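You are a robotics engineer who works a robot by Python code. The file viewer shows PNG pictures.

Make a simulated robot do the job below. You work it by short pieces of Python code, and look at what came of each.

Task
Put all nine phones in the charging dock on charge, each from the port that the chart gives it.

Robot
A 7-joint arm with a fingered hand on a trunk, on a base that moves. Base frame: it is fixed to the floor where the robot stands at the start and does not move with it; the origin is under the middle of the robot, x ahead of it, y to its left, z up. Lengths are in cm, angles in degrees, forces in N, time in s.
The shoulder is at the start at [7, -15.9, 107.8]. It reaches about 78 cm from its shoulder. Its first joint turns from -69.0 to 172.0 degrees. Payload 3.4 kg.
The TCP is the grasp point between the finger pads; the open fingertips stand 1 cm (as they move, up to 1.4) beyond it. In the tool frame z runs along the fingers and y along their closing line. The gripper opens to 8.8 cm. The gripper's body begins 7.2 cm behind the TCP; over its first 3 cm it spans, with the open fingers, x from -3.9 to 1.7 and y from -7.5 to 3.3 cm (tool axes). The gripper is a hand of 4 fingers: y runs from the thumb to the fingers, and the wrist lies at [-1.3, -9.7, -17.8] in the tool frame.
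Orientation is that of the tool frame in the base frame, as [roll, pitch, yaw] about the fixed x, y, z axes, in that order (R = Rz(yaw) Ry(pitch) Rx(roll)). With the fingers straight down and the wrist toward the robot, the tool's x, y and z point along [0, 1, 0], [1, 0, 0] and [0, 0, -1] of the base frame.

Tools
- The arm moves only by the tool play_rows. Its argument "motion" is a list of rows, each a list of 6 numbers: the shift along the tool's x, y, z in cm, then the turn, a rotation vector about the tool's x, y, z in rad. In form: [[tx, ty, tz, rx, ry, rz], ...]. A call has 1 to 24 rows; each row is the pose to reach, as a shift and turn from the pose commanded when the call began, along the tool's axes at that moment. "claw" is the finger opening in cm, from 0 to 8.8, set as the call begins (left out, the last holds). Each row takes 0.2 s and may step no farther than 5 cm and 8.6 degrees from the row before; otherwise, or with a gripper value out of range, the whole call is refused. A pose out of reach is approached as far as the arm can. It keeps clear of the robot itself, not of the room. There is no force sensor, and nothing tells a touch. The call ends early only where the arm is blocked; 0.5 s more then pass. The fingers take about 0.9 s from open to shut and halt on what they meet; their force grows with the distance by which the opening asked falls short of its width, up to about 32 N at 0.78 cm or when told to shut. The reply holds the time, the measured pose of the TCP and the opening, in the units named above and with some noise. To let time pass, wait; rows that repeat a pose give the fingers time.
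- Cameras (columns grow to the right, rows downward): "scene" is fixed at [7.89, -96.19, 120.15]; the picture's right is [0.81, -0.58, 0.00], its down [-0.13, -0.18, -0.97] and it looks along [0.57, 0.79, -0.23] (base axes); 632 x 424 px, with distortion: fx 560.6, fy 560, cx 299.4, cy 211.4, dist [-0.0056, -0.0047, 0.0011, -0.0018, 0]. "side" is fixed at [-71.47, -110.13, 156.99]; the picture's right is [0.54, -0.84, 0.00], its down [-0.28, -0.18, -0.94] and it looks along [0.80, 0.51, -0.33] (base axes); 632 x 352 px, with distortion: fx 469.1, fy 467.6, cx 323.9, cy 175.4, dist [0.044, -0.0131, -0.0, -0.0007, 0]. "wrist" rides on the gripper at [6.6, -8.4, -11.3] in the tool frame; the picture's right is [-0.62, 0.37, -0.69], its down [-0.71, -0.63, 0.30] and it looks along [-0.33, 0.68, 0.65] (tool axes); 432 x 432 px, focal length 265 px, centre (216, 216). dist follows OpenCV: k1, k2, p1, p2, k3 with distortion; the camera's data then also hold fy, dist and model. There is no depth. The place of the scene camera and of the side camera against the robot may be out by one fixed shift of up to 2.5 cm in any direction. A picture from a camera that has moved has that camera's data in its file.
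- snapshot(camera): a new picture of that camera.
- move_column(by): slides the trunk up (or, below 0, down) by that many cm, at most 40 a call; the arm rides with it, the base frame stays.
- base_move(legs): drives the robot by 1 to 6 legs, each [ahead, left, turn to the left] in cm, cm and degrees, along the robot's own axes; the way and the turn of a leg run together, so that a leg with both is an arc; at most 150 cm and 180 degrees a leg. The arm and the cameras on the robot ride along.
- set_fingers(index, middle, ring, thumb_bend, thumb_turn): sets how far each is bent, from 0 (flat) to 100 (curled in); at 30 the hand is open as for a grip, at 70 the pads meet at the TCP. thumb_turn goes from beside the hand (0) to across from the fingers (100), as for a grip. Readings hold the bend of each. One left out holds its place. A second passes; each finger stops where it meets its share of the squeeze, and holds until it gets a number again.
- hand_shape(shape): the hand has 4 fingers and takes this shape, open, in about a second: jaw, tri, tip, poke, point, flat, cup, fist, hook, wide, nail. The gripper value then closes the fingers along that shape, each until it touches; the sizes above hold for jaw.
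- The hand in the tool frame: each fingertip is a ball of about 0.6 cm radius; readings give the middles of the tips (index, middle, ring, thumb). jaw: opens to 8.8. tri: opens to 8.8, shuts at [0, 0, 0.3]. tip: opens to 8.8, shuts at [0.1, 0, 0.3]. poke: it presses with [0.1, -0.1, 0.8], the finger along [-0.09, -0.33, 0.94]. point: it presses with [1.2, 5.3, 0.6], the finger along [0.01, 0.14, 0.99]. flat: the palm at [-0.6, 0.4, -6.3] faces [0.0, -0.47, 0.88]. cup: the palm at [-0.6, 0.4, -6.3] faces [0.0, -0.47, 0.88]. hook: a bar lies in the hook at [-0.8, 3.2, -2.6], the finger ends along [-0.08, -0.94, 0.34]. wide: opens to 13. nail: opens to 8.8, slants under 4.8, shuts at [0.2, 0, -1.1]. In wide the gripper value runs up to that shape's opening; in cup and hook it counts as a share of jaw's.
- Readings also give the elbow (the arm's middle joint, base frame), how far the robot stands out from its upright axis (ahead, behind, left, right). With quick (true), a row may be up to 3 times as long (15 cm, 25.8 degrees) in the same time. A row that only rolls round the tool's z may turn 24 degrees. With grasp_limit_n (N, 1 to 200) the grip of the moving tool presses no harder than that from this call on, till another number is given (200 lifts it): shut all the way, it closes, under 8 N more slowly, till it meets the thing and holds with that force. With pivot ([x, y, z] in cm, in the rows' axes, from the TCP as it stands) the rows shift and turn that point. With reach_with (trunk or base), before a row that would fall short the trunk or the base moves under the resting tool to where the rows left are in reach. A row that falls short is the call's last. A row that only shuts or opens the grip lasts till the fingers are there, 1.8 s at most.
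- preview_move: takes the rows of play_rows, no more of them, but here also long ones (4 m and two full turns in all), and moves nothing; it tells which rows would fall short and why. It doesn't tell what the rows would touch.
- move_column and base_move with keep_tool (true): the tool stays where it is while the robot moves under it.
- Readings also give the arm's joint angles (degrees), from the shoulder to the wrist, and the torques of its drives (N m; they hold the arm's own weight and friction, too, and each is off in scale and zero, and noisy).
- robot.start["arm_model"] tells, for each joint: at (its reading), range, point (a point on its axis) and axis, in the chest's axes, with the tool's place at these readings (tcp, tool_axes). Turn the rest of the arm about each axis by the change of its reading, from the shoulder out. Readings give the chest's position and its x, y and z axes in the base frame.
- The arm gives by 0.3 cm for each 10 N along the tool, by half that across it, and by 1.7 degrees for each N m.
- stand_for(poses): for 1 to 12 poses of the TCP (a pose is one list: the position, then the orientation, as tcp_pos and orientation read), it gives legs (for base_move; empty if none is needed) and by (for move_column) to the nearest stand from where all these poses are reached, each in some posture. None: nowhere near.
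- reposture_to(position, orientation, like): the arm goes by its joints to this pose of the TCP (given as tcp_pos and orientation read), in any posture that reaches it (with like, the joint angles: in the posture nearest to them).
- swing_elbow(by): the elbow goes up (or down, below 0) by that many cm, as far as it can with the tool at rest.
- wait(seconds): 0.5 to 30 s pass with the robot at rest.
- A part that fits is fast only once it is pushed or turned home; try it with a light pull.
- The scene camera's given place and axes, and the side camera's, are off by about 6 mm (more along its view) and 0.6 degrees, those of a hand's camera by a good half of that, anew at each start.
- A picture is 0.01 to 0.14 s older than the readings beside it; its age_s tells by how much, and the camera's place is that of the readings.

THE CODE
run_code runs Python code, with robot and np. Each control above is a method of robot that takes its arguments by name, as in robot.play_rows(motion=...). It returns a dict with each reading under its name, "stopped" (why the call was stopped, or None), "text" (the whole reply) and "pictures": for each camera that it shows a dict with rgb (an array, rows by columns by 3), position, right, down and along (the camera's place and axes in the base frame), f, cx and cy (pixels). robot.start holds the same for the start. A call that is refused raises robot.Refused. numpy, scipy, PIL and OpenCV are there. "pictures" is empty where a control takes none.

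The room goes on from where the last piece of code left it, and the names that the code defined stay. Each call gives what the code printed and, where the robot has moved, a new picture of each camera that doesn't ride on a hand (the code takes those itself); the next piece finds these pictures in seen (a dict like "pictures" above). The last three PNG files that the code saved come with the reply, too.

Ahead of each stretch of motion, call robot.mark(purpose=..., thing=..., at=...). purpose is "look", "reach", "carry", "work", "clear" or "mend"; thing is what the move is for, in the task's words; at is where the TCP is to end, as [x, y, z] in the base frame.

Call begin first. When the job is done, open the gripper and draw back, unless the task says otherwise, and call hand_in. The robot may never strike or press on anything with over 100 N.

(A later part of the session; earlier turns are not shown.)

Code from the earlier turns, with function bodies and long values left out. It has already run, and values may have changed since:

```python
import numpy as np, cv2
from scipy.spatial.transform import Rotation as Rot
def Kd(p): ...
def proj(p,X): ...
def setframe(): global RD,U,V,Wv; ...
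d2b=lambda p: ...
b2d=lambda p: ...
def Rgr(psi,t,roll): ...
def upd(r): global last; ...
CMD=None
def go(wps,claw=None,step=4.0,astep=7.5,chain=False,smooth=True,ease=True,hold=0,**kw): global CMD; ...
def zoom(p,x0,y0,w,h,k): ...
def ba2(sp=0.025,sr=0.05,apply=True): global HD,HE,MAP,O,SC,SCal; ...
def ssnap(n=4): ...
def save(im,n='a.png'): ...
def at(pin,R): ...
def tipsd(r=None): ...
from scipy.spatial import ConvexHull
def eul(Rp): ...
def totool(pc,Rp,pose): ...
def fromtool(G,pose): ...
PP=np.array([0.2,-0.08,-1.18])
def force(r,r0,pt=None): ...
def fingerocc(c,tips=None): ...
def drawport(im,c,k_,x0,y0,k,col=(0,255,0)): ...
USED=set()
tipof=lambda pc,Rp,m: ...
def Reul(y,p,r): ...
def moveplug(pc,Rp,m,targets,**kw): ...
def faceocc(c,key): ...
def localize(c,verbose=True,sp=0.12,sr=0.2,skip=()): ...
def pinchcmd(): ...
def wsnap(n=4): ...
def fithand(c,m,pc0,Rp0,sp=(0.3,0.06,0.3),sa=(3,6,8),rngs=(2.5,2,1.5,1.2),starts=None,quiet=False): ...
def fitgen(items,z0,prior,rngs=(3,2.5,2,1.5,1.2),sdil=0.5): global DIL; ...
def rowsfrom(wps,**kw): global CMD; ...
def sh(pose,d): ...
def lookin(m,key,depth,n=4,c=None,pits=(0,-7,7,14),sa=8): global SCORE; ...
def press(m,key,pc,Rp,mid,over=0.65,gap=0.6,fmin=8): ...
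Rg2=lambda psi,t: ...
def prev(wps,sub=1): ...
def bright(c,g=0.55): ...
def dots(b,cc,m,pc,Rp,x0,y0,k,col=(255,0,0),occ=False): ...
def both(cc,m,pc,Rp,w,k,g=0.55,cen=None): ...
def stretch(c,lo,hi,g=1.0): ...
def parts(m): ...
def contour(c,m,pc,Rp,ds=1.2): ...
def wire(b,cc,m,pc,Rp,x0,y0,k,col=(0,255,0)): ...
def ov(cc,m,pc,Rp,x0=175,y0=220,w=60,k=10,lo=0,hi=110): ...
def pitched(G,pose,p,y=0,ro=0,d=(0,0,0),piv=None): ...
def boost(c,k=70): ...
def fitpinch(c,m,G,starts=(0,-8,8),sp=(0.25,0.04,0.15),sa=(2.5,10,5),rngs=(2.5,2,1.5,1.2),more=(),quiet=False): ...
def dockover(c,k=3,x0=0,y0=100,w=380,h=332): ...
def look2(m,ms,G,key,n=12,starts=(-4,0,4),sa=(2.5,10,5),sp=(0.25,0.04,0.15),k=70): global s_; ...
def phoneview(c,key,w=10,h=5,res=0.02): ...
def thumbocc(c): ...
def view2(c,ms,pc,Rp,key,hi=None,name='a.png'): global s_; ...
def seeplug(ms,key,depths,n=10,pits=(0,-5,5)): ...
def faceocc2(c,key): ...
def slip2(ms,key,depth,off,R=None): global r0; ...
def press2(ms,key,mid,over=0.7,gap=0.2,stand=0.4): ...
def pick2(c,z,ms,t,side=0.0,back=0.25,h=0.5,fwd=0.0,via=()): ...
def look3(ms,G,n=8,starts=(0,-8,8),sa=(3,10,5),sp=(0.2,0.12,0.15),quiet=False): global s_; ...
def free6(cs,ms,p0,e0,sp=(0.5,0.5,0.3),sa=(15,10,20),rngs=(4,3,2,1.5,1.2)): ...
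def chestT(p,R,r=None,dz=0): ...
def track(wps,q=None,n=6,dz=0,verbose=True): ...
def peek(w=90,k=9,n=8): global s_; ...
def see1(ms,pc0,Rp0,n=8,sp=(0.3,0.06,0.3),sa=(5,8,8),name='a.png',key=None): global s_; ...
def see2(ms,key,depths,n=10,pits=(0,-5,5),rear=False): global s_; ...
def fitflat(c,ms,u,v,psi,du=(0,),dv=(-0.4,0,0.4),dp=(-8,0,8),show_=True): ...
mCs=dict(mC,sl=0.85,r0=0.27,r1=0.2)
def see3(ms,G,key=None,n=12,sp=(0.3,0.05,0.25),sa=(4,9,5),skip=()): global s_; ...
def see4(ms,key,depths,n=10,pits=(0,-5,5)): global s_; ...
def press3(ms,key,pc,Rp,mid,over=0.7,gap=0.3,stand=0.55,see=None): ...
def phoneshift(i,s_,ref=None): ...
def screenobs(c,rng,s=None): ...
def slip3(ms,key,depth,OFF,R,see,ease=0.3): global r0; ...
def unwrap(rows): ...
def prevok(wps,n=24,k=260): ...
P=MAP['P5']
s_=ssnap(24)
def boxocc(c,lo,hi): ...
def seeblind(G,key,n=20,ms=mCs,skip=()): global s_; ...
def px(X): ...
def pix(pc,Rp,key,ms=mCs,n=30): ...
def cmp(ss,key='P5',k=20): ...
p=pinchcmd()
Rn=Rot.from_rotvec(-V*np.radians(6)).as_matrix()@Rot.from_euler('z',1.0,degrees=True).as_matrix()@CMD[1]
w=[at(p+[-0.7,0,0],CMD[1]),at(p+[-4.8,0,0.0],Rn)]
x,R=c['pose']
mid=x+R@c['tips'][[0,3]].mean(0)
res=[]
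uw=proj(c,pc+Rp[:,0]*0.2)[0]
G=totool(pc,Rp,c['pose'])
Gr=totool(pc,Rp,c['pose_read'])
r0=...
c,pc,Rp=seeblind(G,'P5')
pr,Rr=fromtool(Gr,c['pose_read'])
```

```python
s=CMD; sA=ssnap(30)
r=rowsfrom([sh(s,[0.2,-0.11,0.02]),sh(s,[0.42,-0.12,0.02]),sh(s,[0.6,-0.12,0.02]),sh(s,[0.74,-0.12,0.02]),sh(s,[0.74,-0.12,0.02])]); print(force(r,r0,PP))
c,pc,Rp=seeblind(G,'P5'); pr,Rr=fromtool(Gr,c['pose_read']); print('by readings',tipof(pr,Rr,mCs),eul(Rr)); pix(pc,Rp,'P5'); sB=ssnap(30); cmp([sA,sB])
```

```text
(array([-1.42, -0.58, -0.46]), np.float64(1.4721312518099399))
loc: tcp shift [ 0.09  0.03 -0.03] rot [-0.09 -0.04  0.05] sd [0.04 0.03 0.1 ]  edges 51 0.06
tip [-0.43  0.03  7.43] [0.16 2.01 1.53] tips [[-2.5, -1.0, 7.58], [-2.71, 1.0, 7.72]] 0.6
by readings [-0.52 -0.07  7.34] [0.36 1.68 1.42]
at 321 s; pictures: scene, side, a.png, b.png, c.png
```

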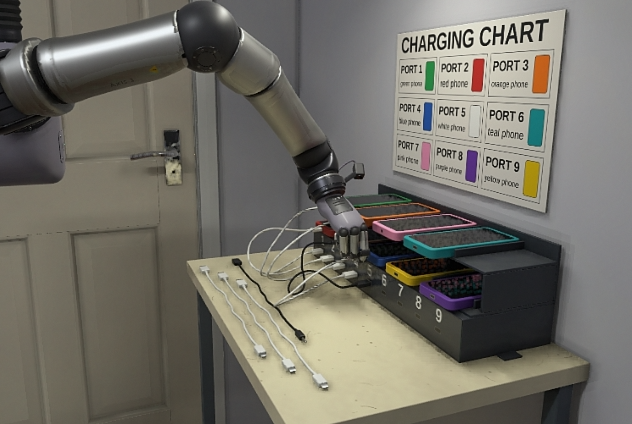

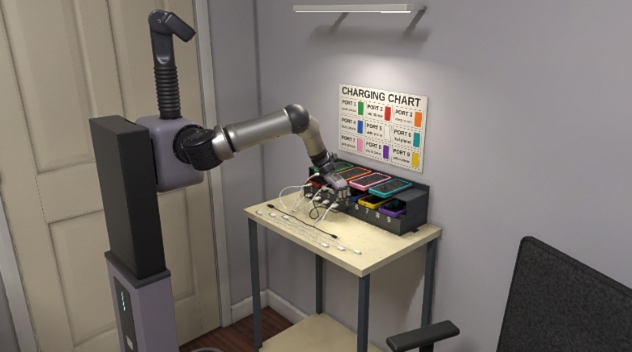

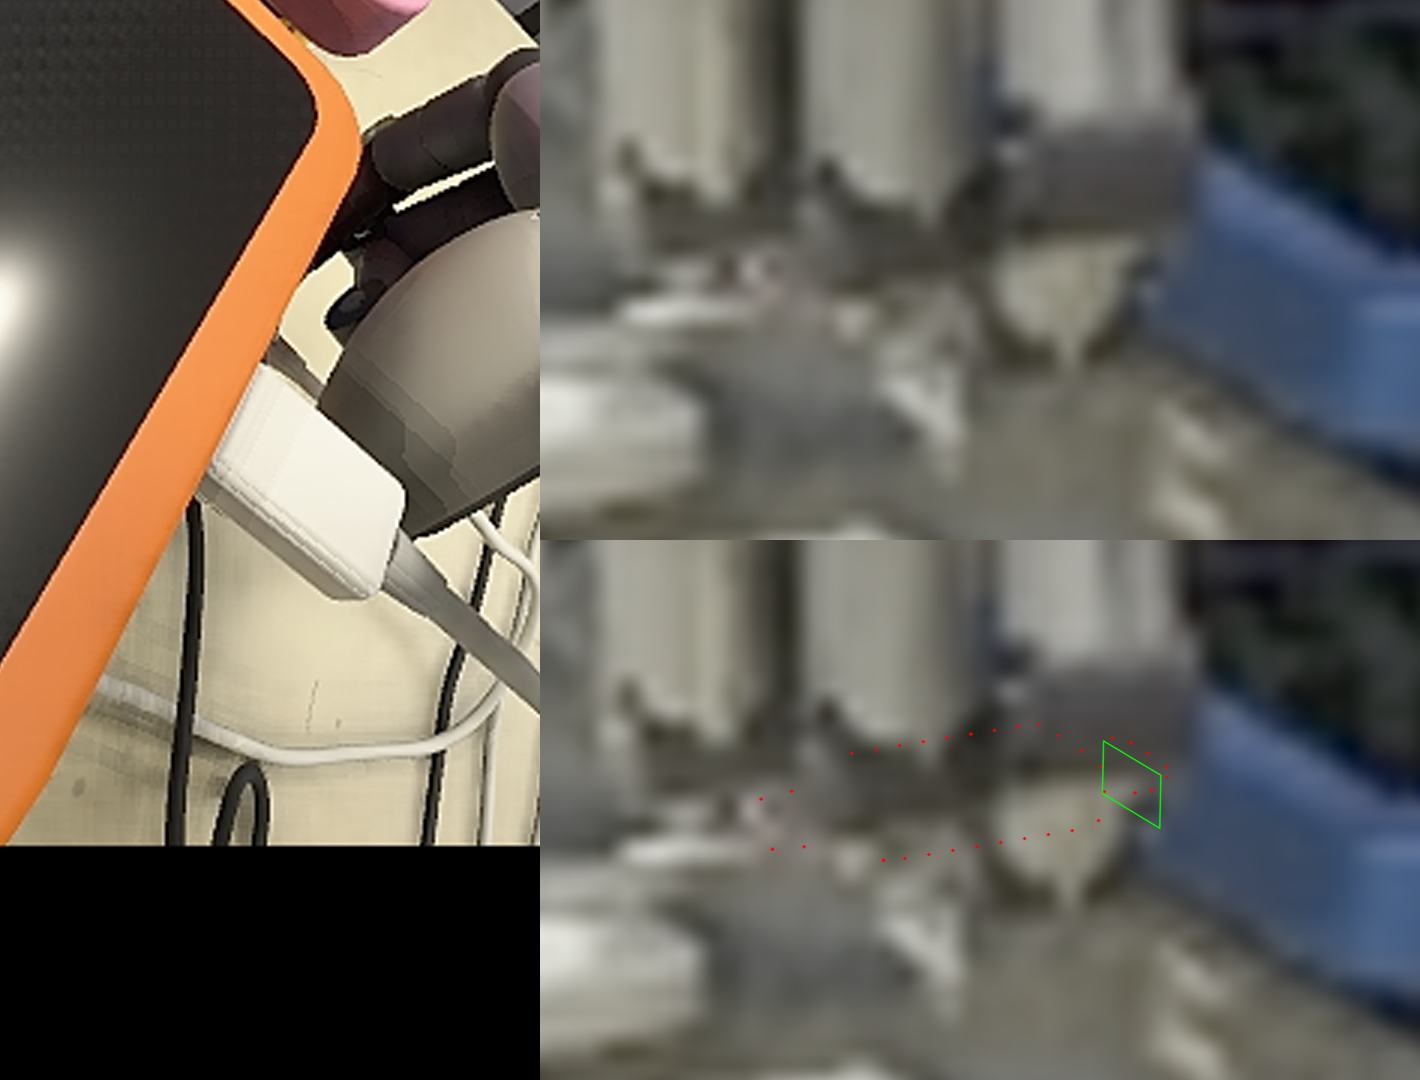

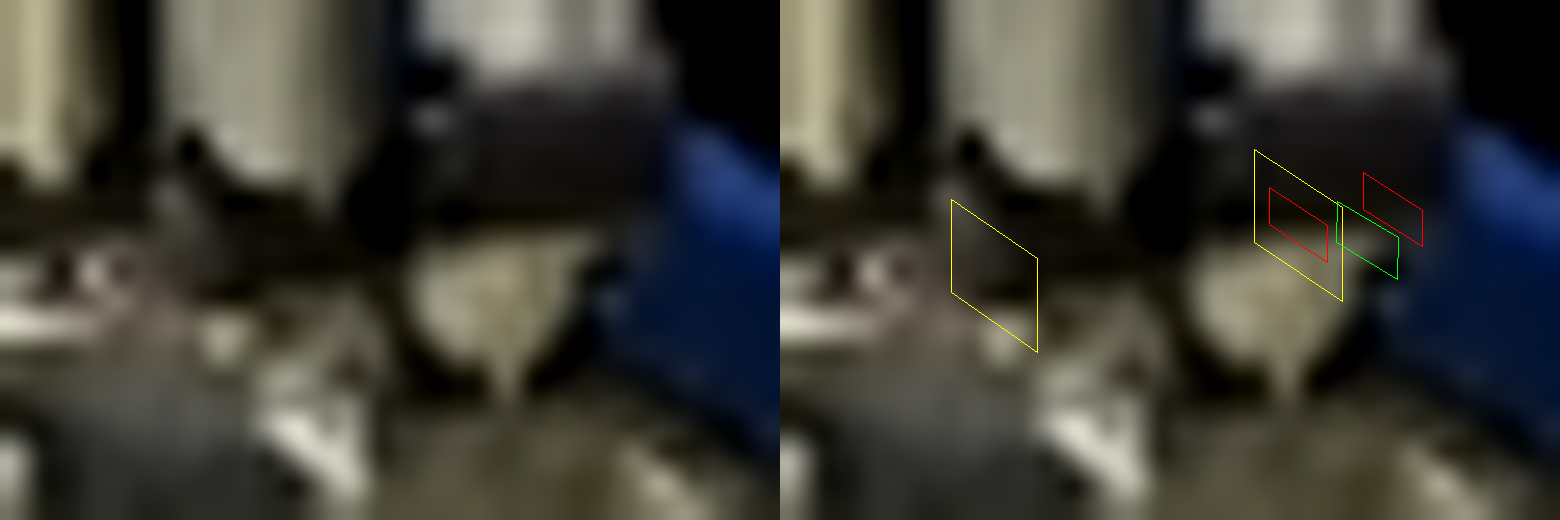

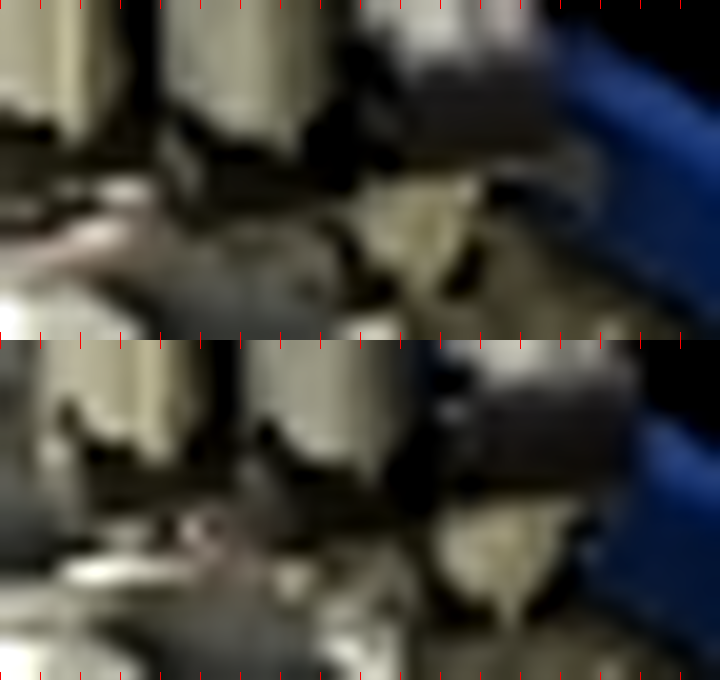

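```python
p=pinchcmd(); Rt=Rot.from_euler('z',-1.5,degrees=True).as_matrix()@CMD[1]; sA=sB
r=go([at(p+[0.45,0.03,-0.14],Rt)],step=0.15,hold=1,ease=False,chain=True,claw=0,grasp_limit_n=13); print(force(r,r0,PP))
c,pc,Rp=seeblind(G,'P5'); pix(pc,Rp,'P5'); sB=ssnap(30); cmp([sA,sB])
```

```text
rows 5 t 321.6 tcp [-2.55 -0.32  6.56] err [-0.44 -0.05  0.26] ang 0.24 open 0.57 q [110, 24, 37, 81, 87, 71, -33]
(array([-5.3 , -1.19, -0.65]), np.float64(1.4566525215711172))
loc: tcp shift [ 0.15  0.1  -0.1 ] rot [-0.12 -0.07  0.04] sd [0.04 0.04 0.11]  edges 50 0.06
tip [-0.13 -0.09  7.33] [-1.02  2.01  1.58] tips [[-2.21, -0.95, 7.38], [-2.52, 0.89, 7.66]] 0.57
at 322 s; pictures: scene, side, a.png, b.png, c.png
```

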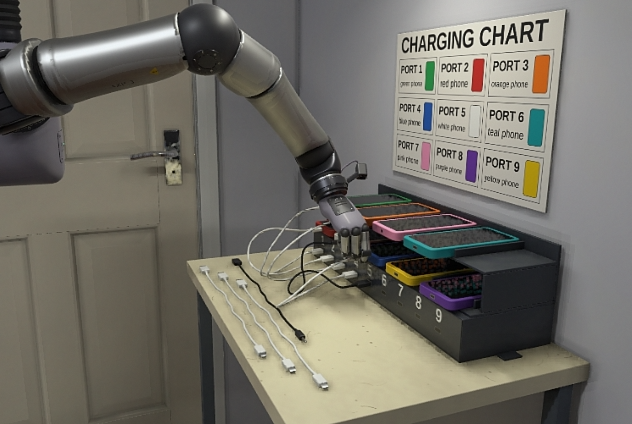

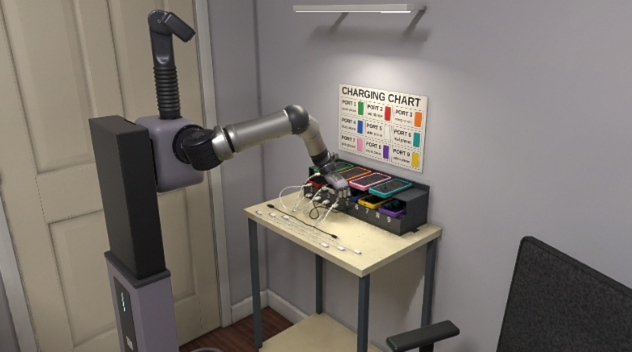

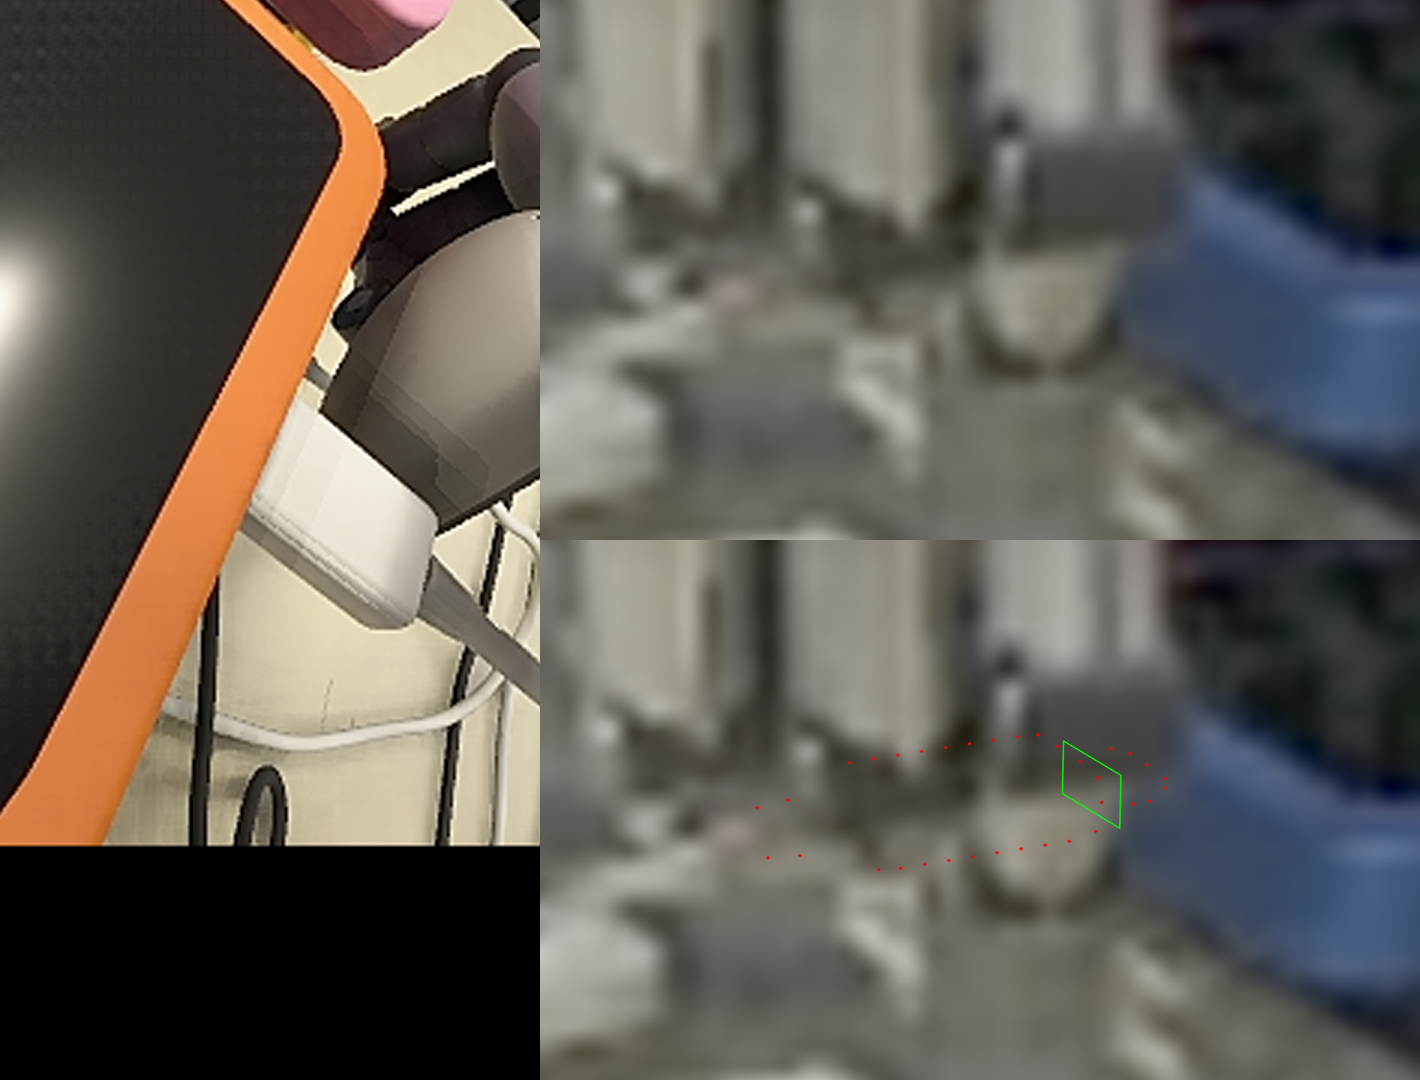

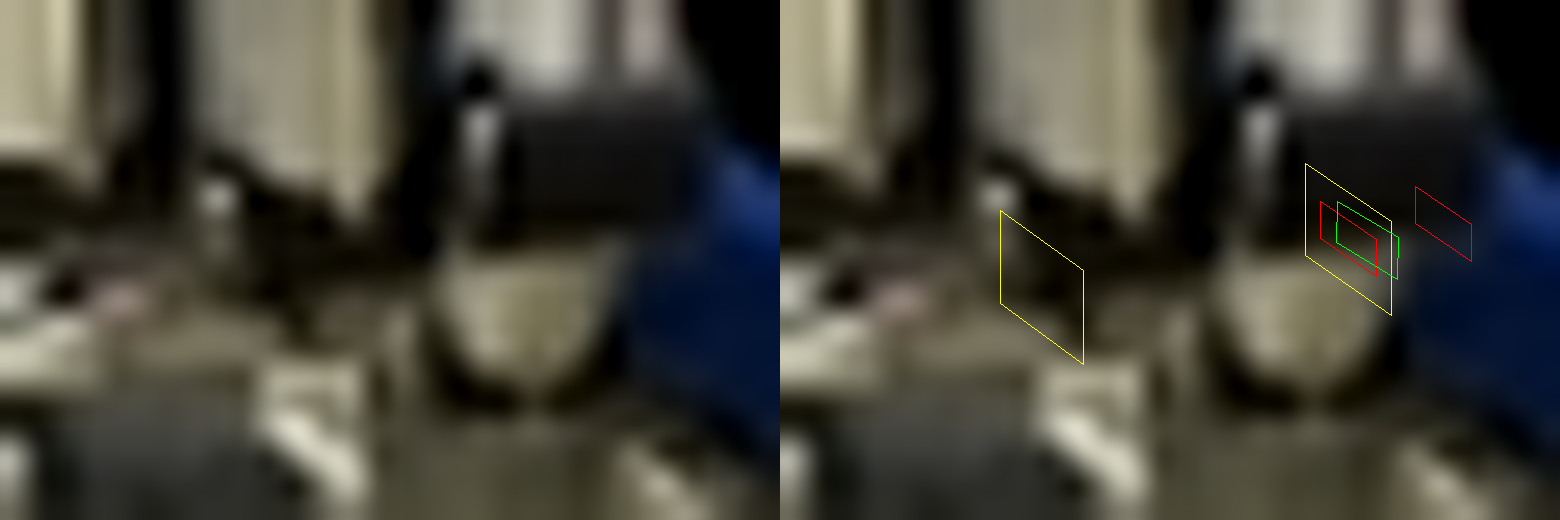

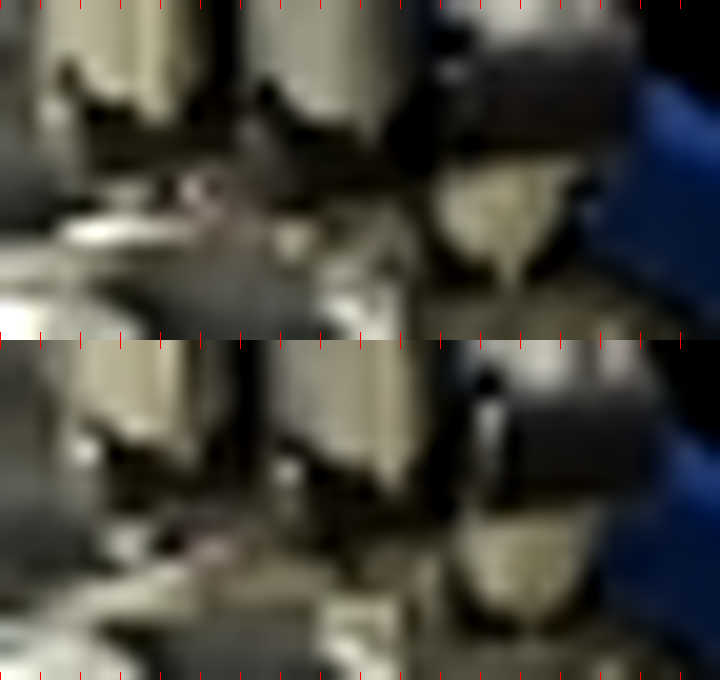

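```python
p=pinchcmd(); Rt=Rot.from_euler('z',-1.0,degrees=True).as_matrix()@CMD[1]; sA=sB
r=go([at(p+[0.5,0.05,-0.13],Rt)],step=0.15,hold=1,ease=False,chain=True,claw=0,grasp_limit_n=20); print(force(r,r0,PP))
c,pc,Rp=seeblind(G,'P5'); pix(pc,Rp,'P5'); sB=ssnap(30); cmp([sA,sB])
```

```text
rows 5 t 322.7 tcp [-2.19 -0.2   6.37] err [-0.58  0.03  0.2 ] ang 0.51 open 0.56 q [109, 23, 37, 79, 88, 72, -33]
(array([-10.3 ,  -2.02,   0.56]), np.float64(1.3371670402262401))
loc: tcp shift [ 0.09  0.05 -0.02] rot [-0.22 -0.17 -0.06] sd [0.04 0.04 0.12]  edges 50 0.09
tip [ 0.18 -0.07  7.23] [-2.33  2.04  1.72] tips [[-1.97, -0.86, 7.5], [-2.21, 0.96, 7.58]] 0.56
at 323 s; pictures: scene, side, a.png, b.png, c.png
```

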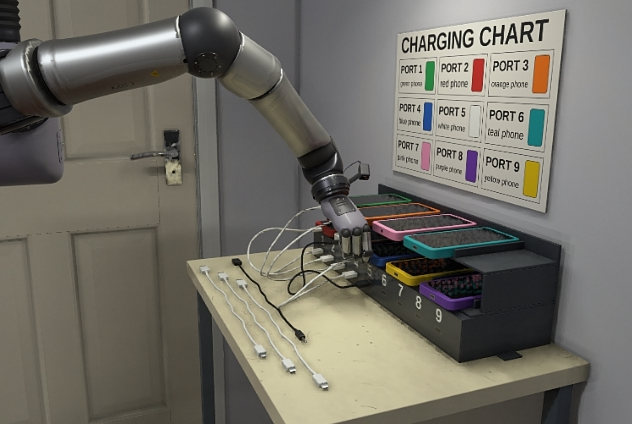

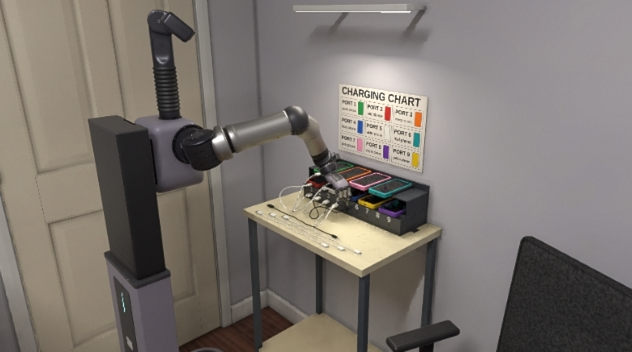

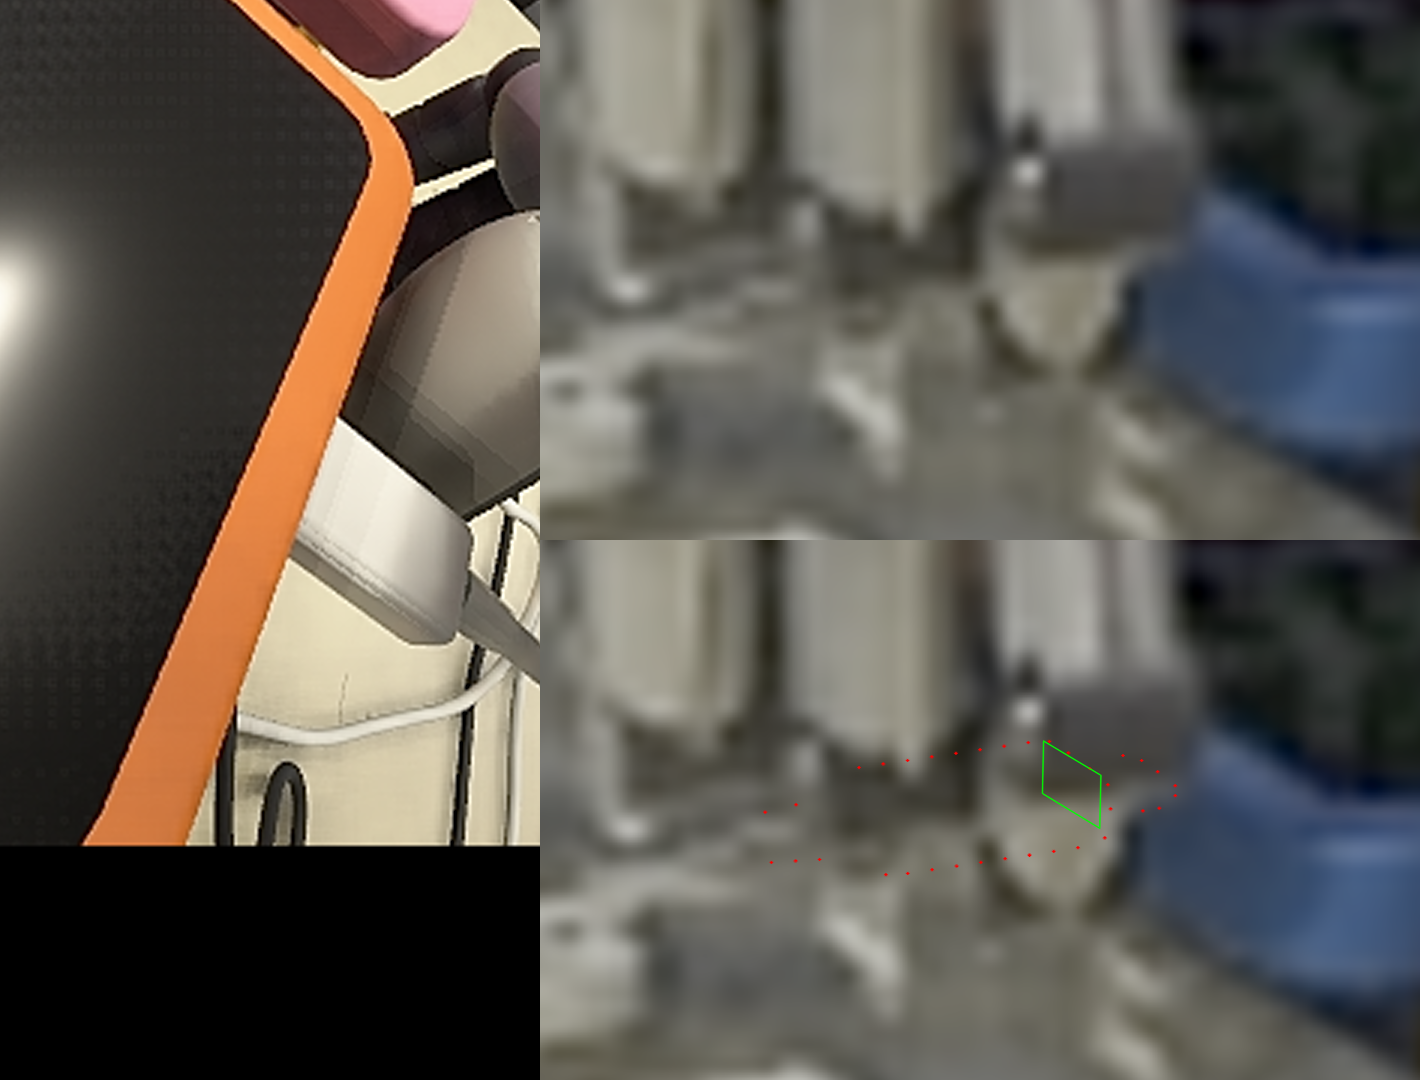

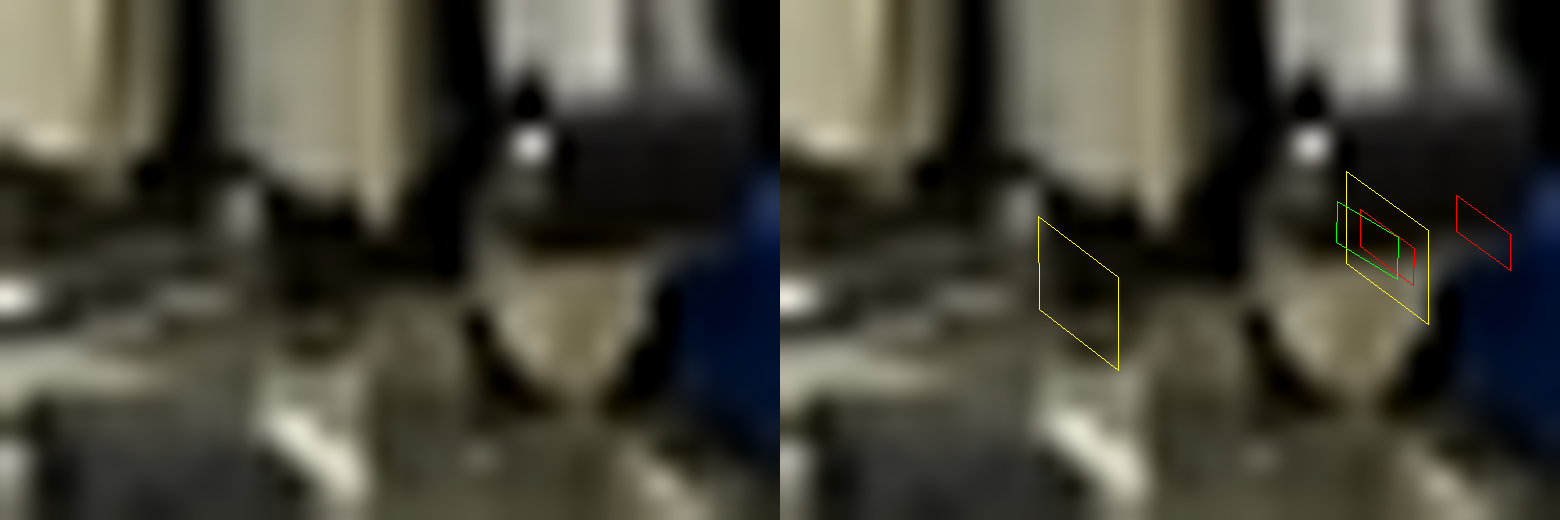

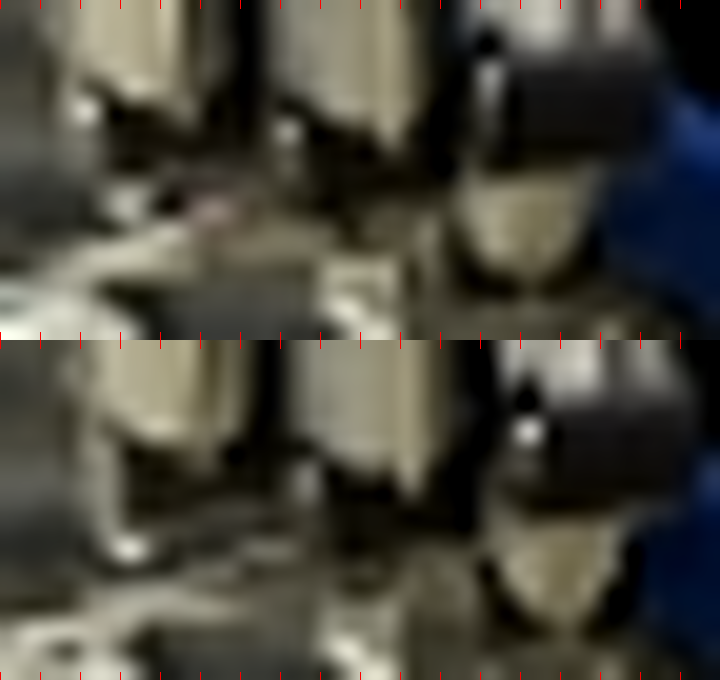

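```python
s=CMD; r=rowsfrom([sh(s,[-0.4,-0.03,0.1]),sh(s,[-0.75,-0.05,0.2]),sh(s,[-1.0,-0.05,0.23]),sh(s,[-1.0,-0.05,0.23])],claw=0,grasp_limit_n=8); print('pull F',force(r,r0,PP)[0],r['opening'])
c,pc,Rp=seeblind(G,'P5'); sA=sB; sB=ssnap(30); cmp([sA,sB])
```

```text
pull F [ 0.95  0.63 -0.06] 0.56
loc: tcp shift [ 0.09  0.07 -0.04] rot [-0.21 -0.12 -0.03] sd [0.04 0.04 0.12]  edges 49 0.07
tip [-0.33  0.    7.36] [-2.2   1.95  1.76] tips [[-2.42, -0.88, 7.5], [-2.48, 1.17, 7.68]] 0.56
at 324 s; pictures: scene, side, a.png, c.png
```

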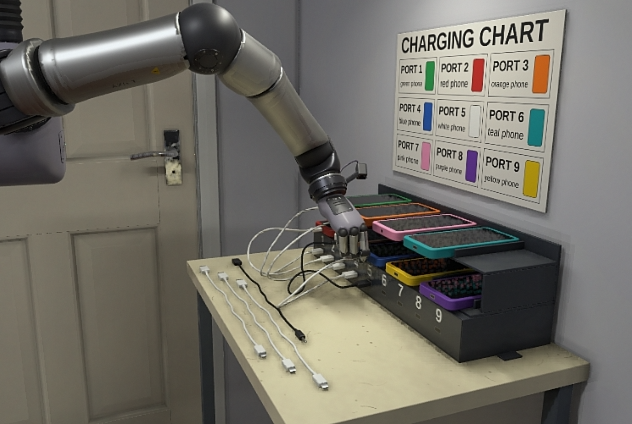

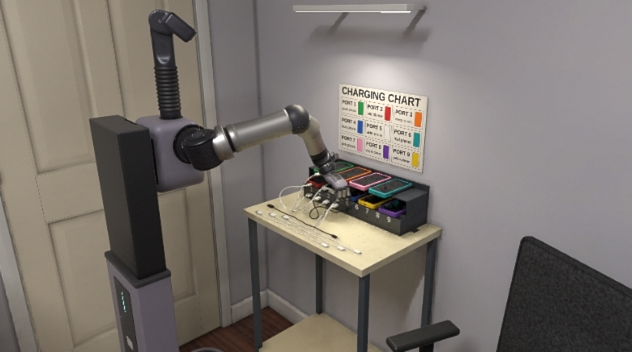

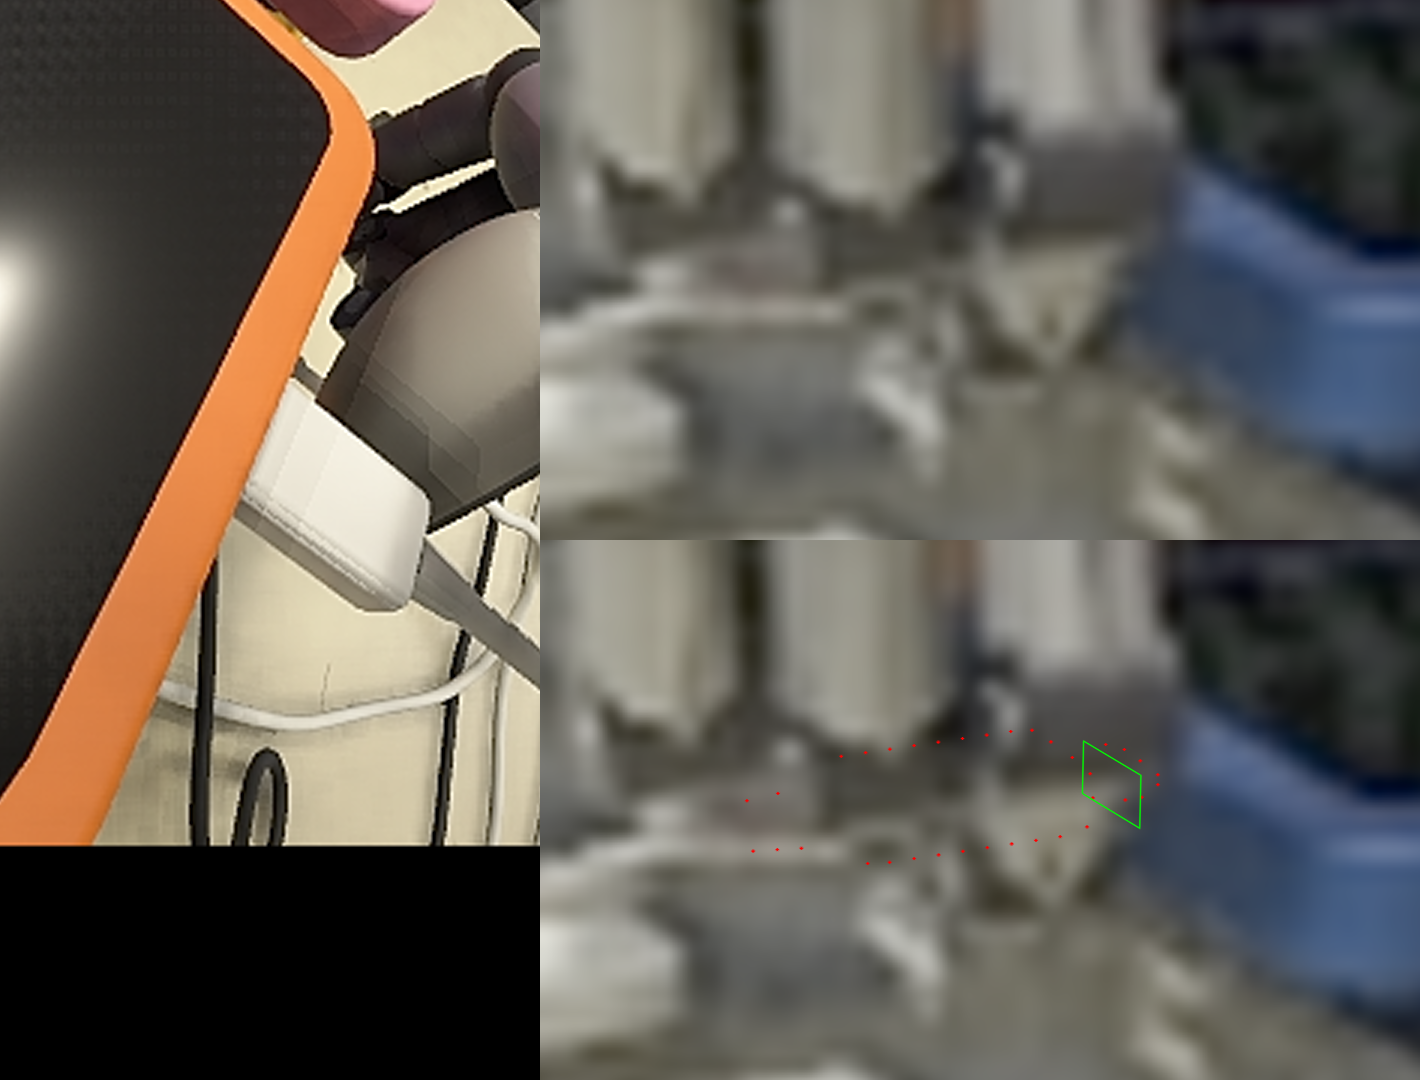

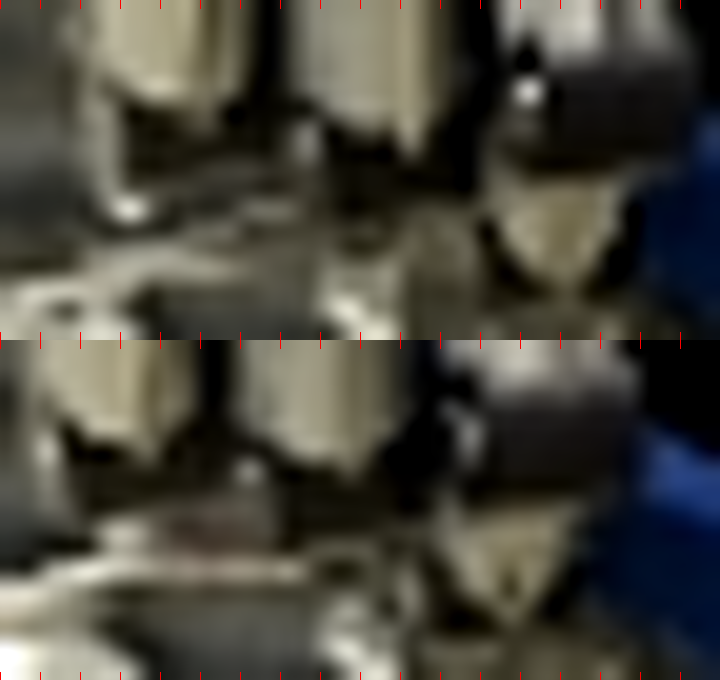

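```python
OFF=np.array([0.1,-0.02,-0.03]); tgt=at(np.array([-2.75,0,7.3])+OFF,Rgr(0,30,2))
robot.mark(purpose='work',thing='plug in the blue phone',at=tgt[0].round(1).tolist())
s=CMD; rowsfrom([s],claw=2.1)
r0=go([tgt],chain=True,astep=6,hold=1)
c,pc,Rp,mid=see2(mCs,'P5',[0.3,0.5,0.68],pits=(0,6,-4)); save(zoom(bright(c,0.8),80,120,216,216,4),'b.png')
```

```text
rows 5 t 326.6 tcp [-2.27  0.05  6.46] err [-0.04  0.11  0.32] ang 0.43 open 2.07 q [113, 26, 31, 97, 65, 65, -1]
loc: tcp shift [ 0.07 -0.04 -0.23] rot [-0.14 -0.27 -0.28] sd [0.06 0.03 0.03] {'T12': 2.8} edges 73 0.25
depth 0.31 tip [-0.31  0.    7.27] ypr [ 1.6   4.   -0.48] rear [-3.14 -0.08  7.08] score 0.45
tips [[-2.58, -1.69, 7.08], [-2.64, 1.66, 7.31]] open 2.07
at 327 s; pictures: scene, side, a.png, b.png
```

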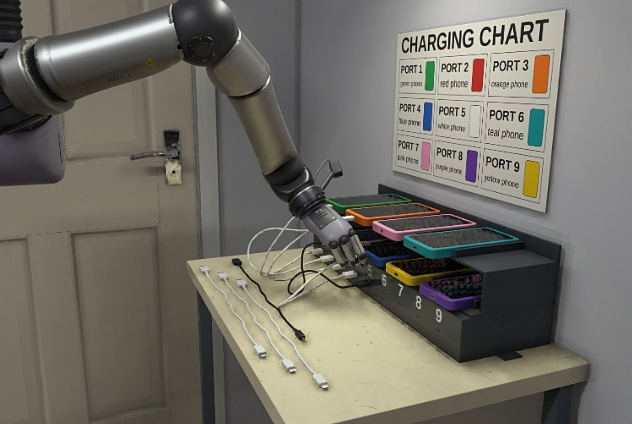

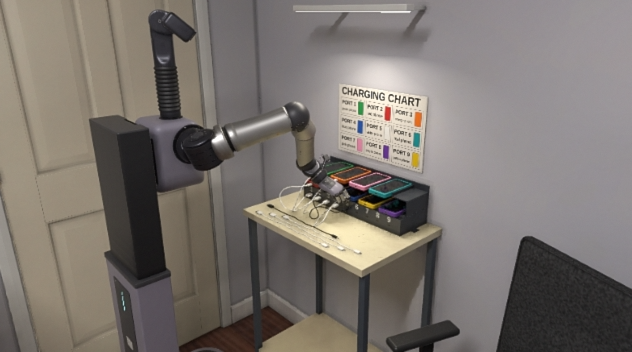

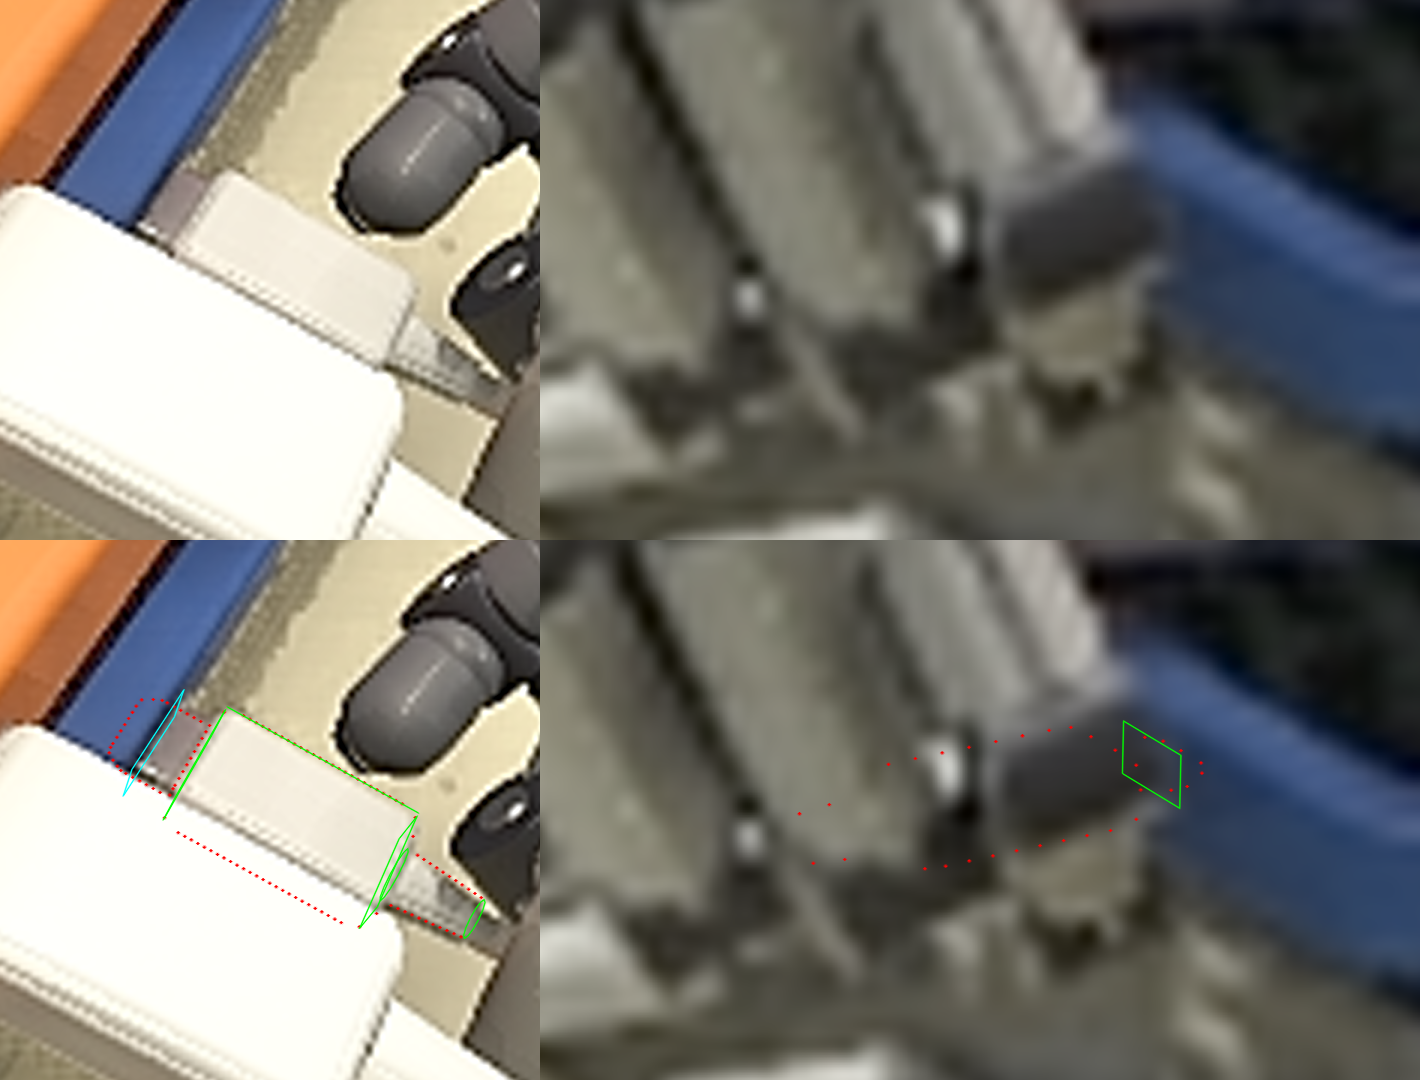

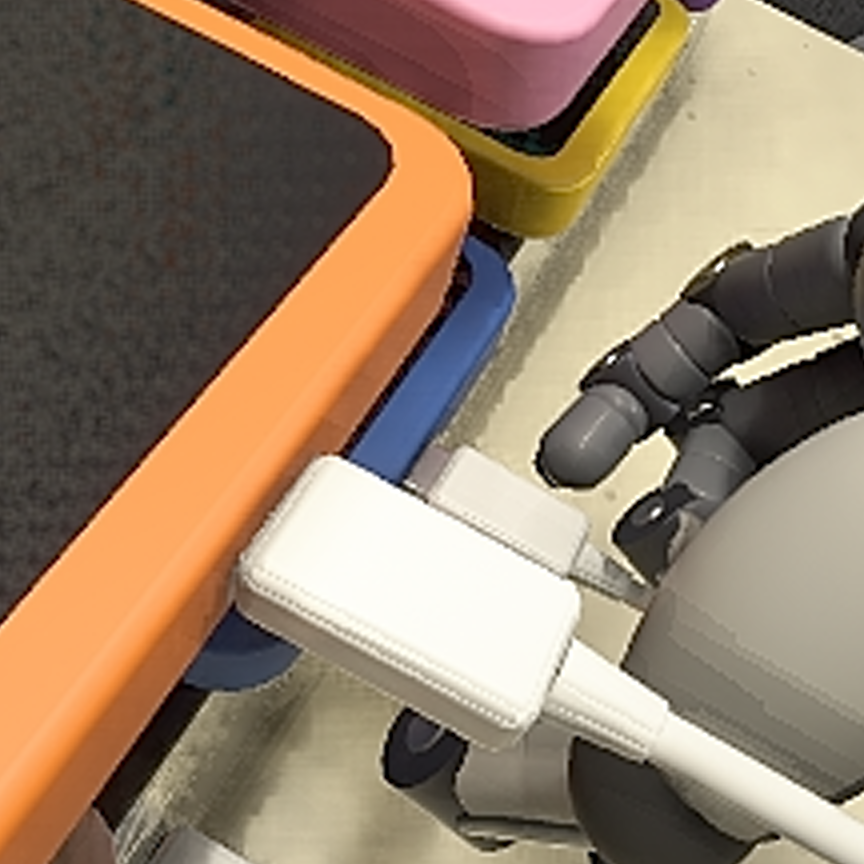

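```python
p=pinchcmd(); R=Rgr(0,30,0)
rowsfrom([at(p+[0.08,-0.04,-0.16],R)])
r=rowsfrom([CMD]*3,claw=0,grasp_limit_n=22); print(force(r,r0,PP),r['opening'],tipsd())
p=pinchcmd(); Rt=Rot.from_euler('z',-1.5,degrees=True).as_matrix()@CMD[1]
r=go([at(p+[0.15,0.03,0.08],CMD[1]),at(p+[0.8,0.06,-0.05],Rt)],step=0.2,hold=1,ease=False,chain=True); print('F',force(r,r0,PP)[0])
def see5(key='P5',depths=(0.3,0.5,0.68),pits=(0,5,-5),ms=mCs):
    global s_
    c=fingerocc(localize(wsnap(12),sr=0.3,skip=(key,))); boost(c,80); c=faceocc(c,key)
    k2='P%d'%(int(key[1])-1)
    if k2 in USED and int(key[1])%2: Q=MAP[k2]; c['occ'].append(boxocc(c,Q+[-2.5,-0.66,-0.34],Q+[0,0.66,0.34])); c['occ'].append(boxocc(c,Q+[-6,-0.3,-0.5],Q+[0,0.3,0.3]))
    X=d2b(MAP[key]); Pq=np.array([X+a*V+b*U+h*Wv for a in(-2,2) for b in(0.02,2) for h in(-0.5,0.6)]); uv=proj(c,Pq); c['occ'].append(uv[ConvexHull(uv).vertices])
    c,pc,Rp,G=lookin(ms,key,list(depths),c=c,pits=pits); x,R=c['pose']; tp=b2d(x+c['tips'][[0,3]]@R.T); print('tips',tp.round(2).tolist(),'open',last['opening'])
    uw=proj(c,pc)[0]; w=ov(c,ms,pc,Rp,x0=int(uw[0]-40),y0=int(uw[1]-35),w=70,k=8,hi=255 if ms['l']<1.2 else 160); drawport(w[560:],c,key,int(uw[0]-40),int(uw[1]-35),8,(0,255,255))
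    save(np.hstack([w[:560],w[560:]])); return c,pc,Rp,tp.mean(0)
c,pc,Rp,mid=see5()
```

```text
(array([ 1.54, -2.12, -0.79]), np.float64(1.1522480612173915)) 0.48 [[-2.58 -0.81  7.32]
 [-2.79  1.08  7.43]]
rows 6 t 331.4 tcp [-1.84 -0.14  6.06] err [-0.48 -0.04  0.12] ang 0.41 open 0.49 q [111, 23, 31, 94, 67, 67, -1]
F [-10.11  -2.99   0.65]
loc: tcp shift [-0.04  0.02 -0.06] rot [-0.36 -0.17  0.13] sd [0.06 0.04 0.02] {'T12': 0.2} edges 50 0.13
depth 0.42 tip [-0.21  0.03  7.24] ypr [-2.1   2.76  0.77] rear [-3.04  0.13  7.1 ] score 0.32
tips [[-2.13, -0.77, 7.08], [-2.49, 0.99, 7.07]] open 0.49
at 331 s; pictures: scene, side, a.png
```

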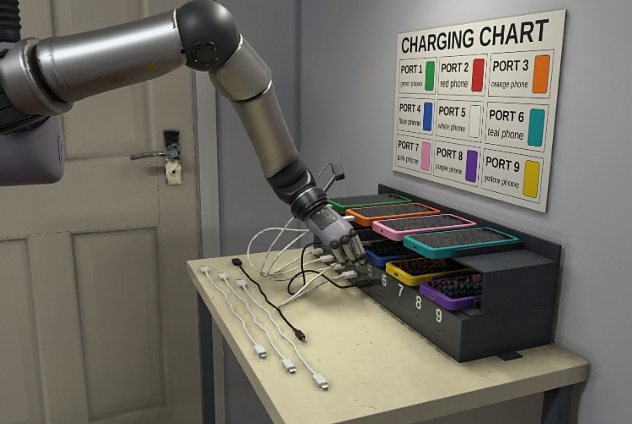

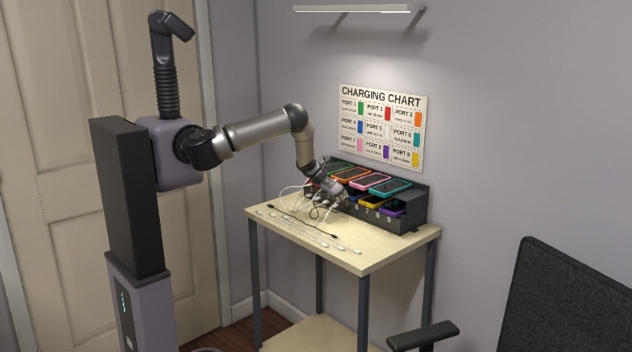

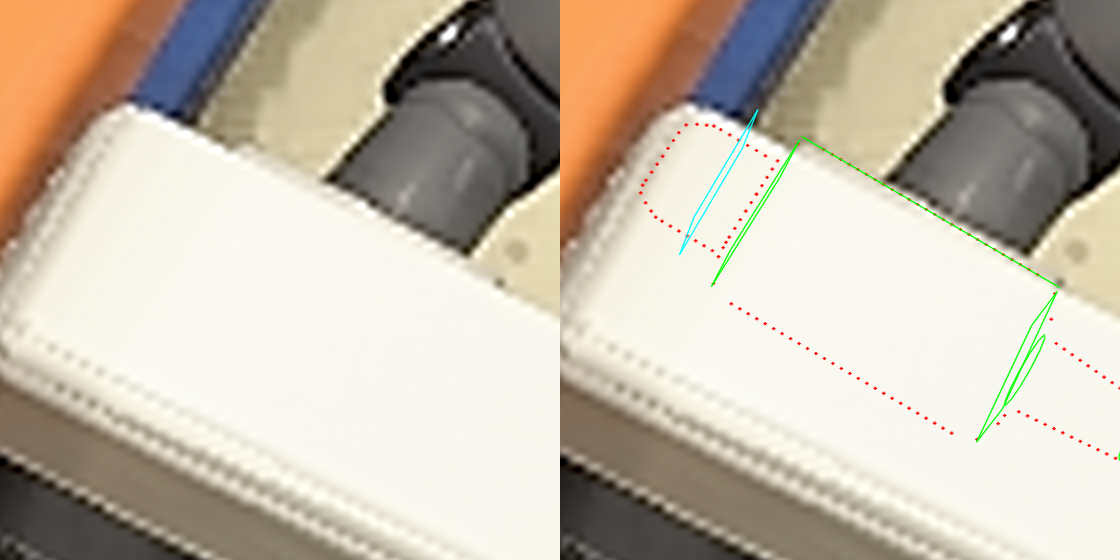

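```python
p=pinchcmd(); R=Rot.from_rotvec(U*np.radians(1.5)).as_matrix()@CMD[1]
r=rowsfrom([at(p+[0.0,-0.12,0.06],CMD[1]),at(p+[0.05,-0.22,0.12],R),at(p+[0.2,-0.24,0.12],R),at(p+[0.38,-0.24,0.1],R),at(p+[0.38,-0.24,0.1],R)]); print('F',force(r,r0,PP)[0])
c,pc,Rp,mid=see5()
```

```text
F [-9.46 -4.15 -0.72]
loc: tcp shift [-0.01  0.01 -0.19] rot [-0.16 -0.2   0.14] sd [0.05 0.03 0.03] {'T12': 0.4} edges 57 0.14
depth 0.59 tip [-0.04  0.07  7.18] ypr [ 4.2  -4.56  0.72] rear [-2.86 -0.14  7.41] score 0.41
tips [[-1.78, -0.94, 7.17], [-2.24, 0.73, 7.25]] open 0.49
at 333 s; pictures: scene, side, a.png
```

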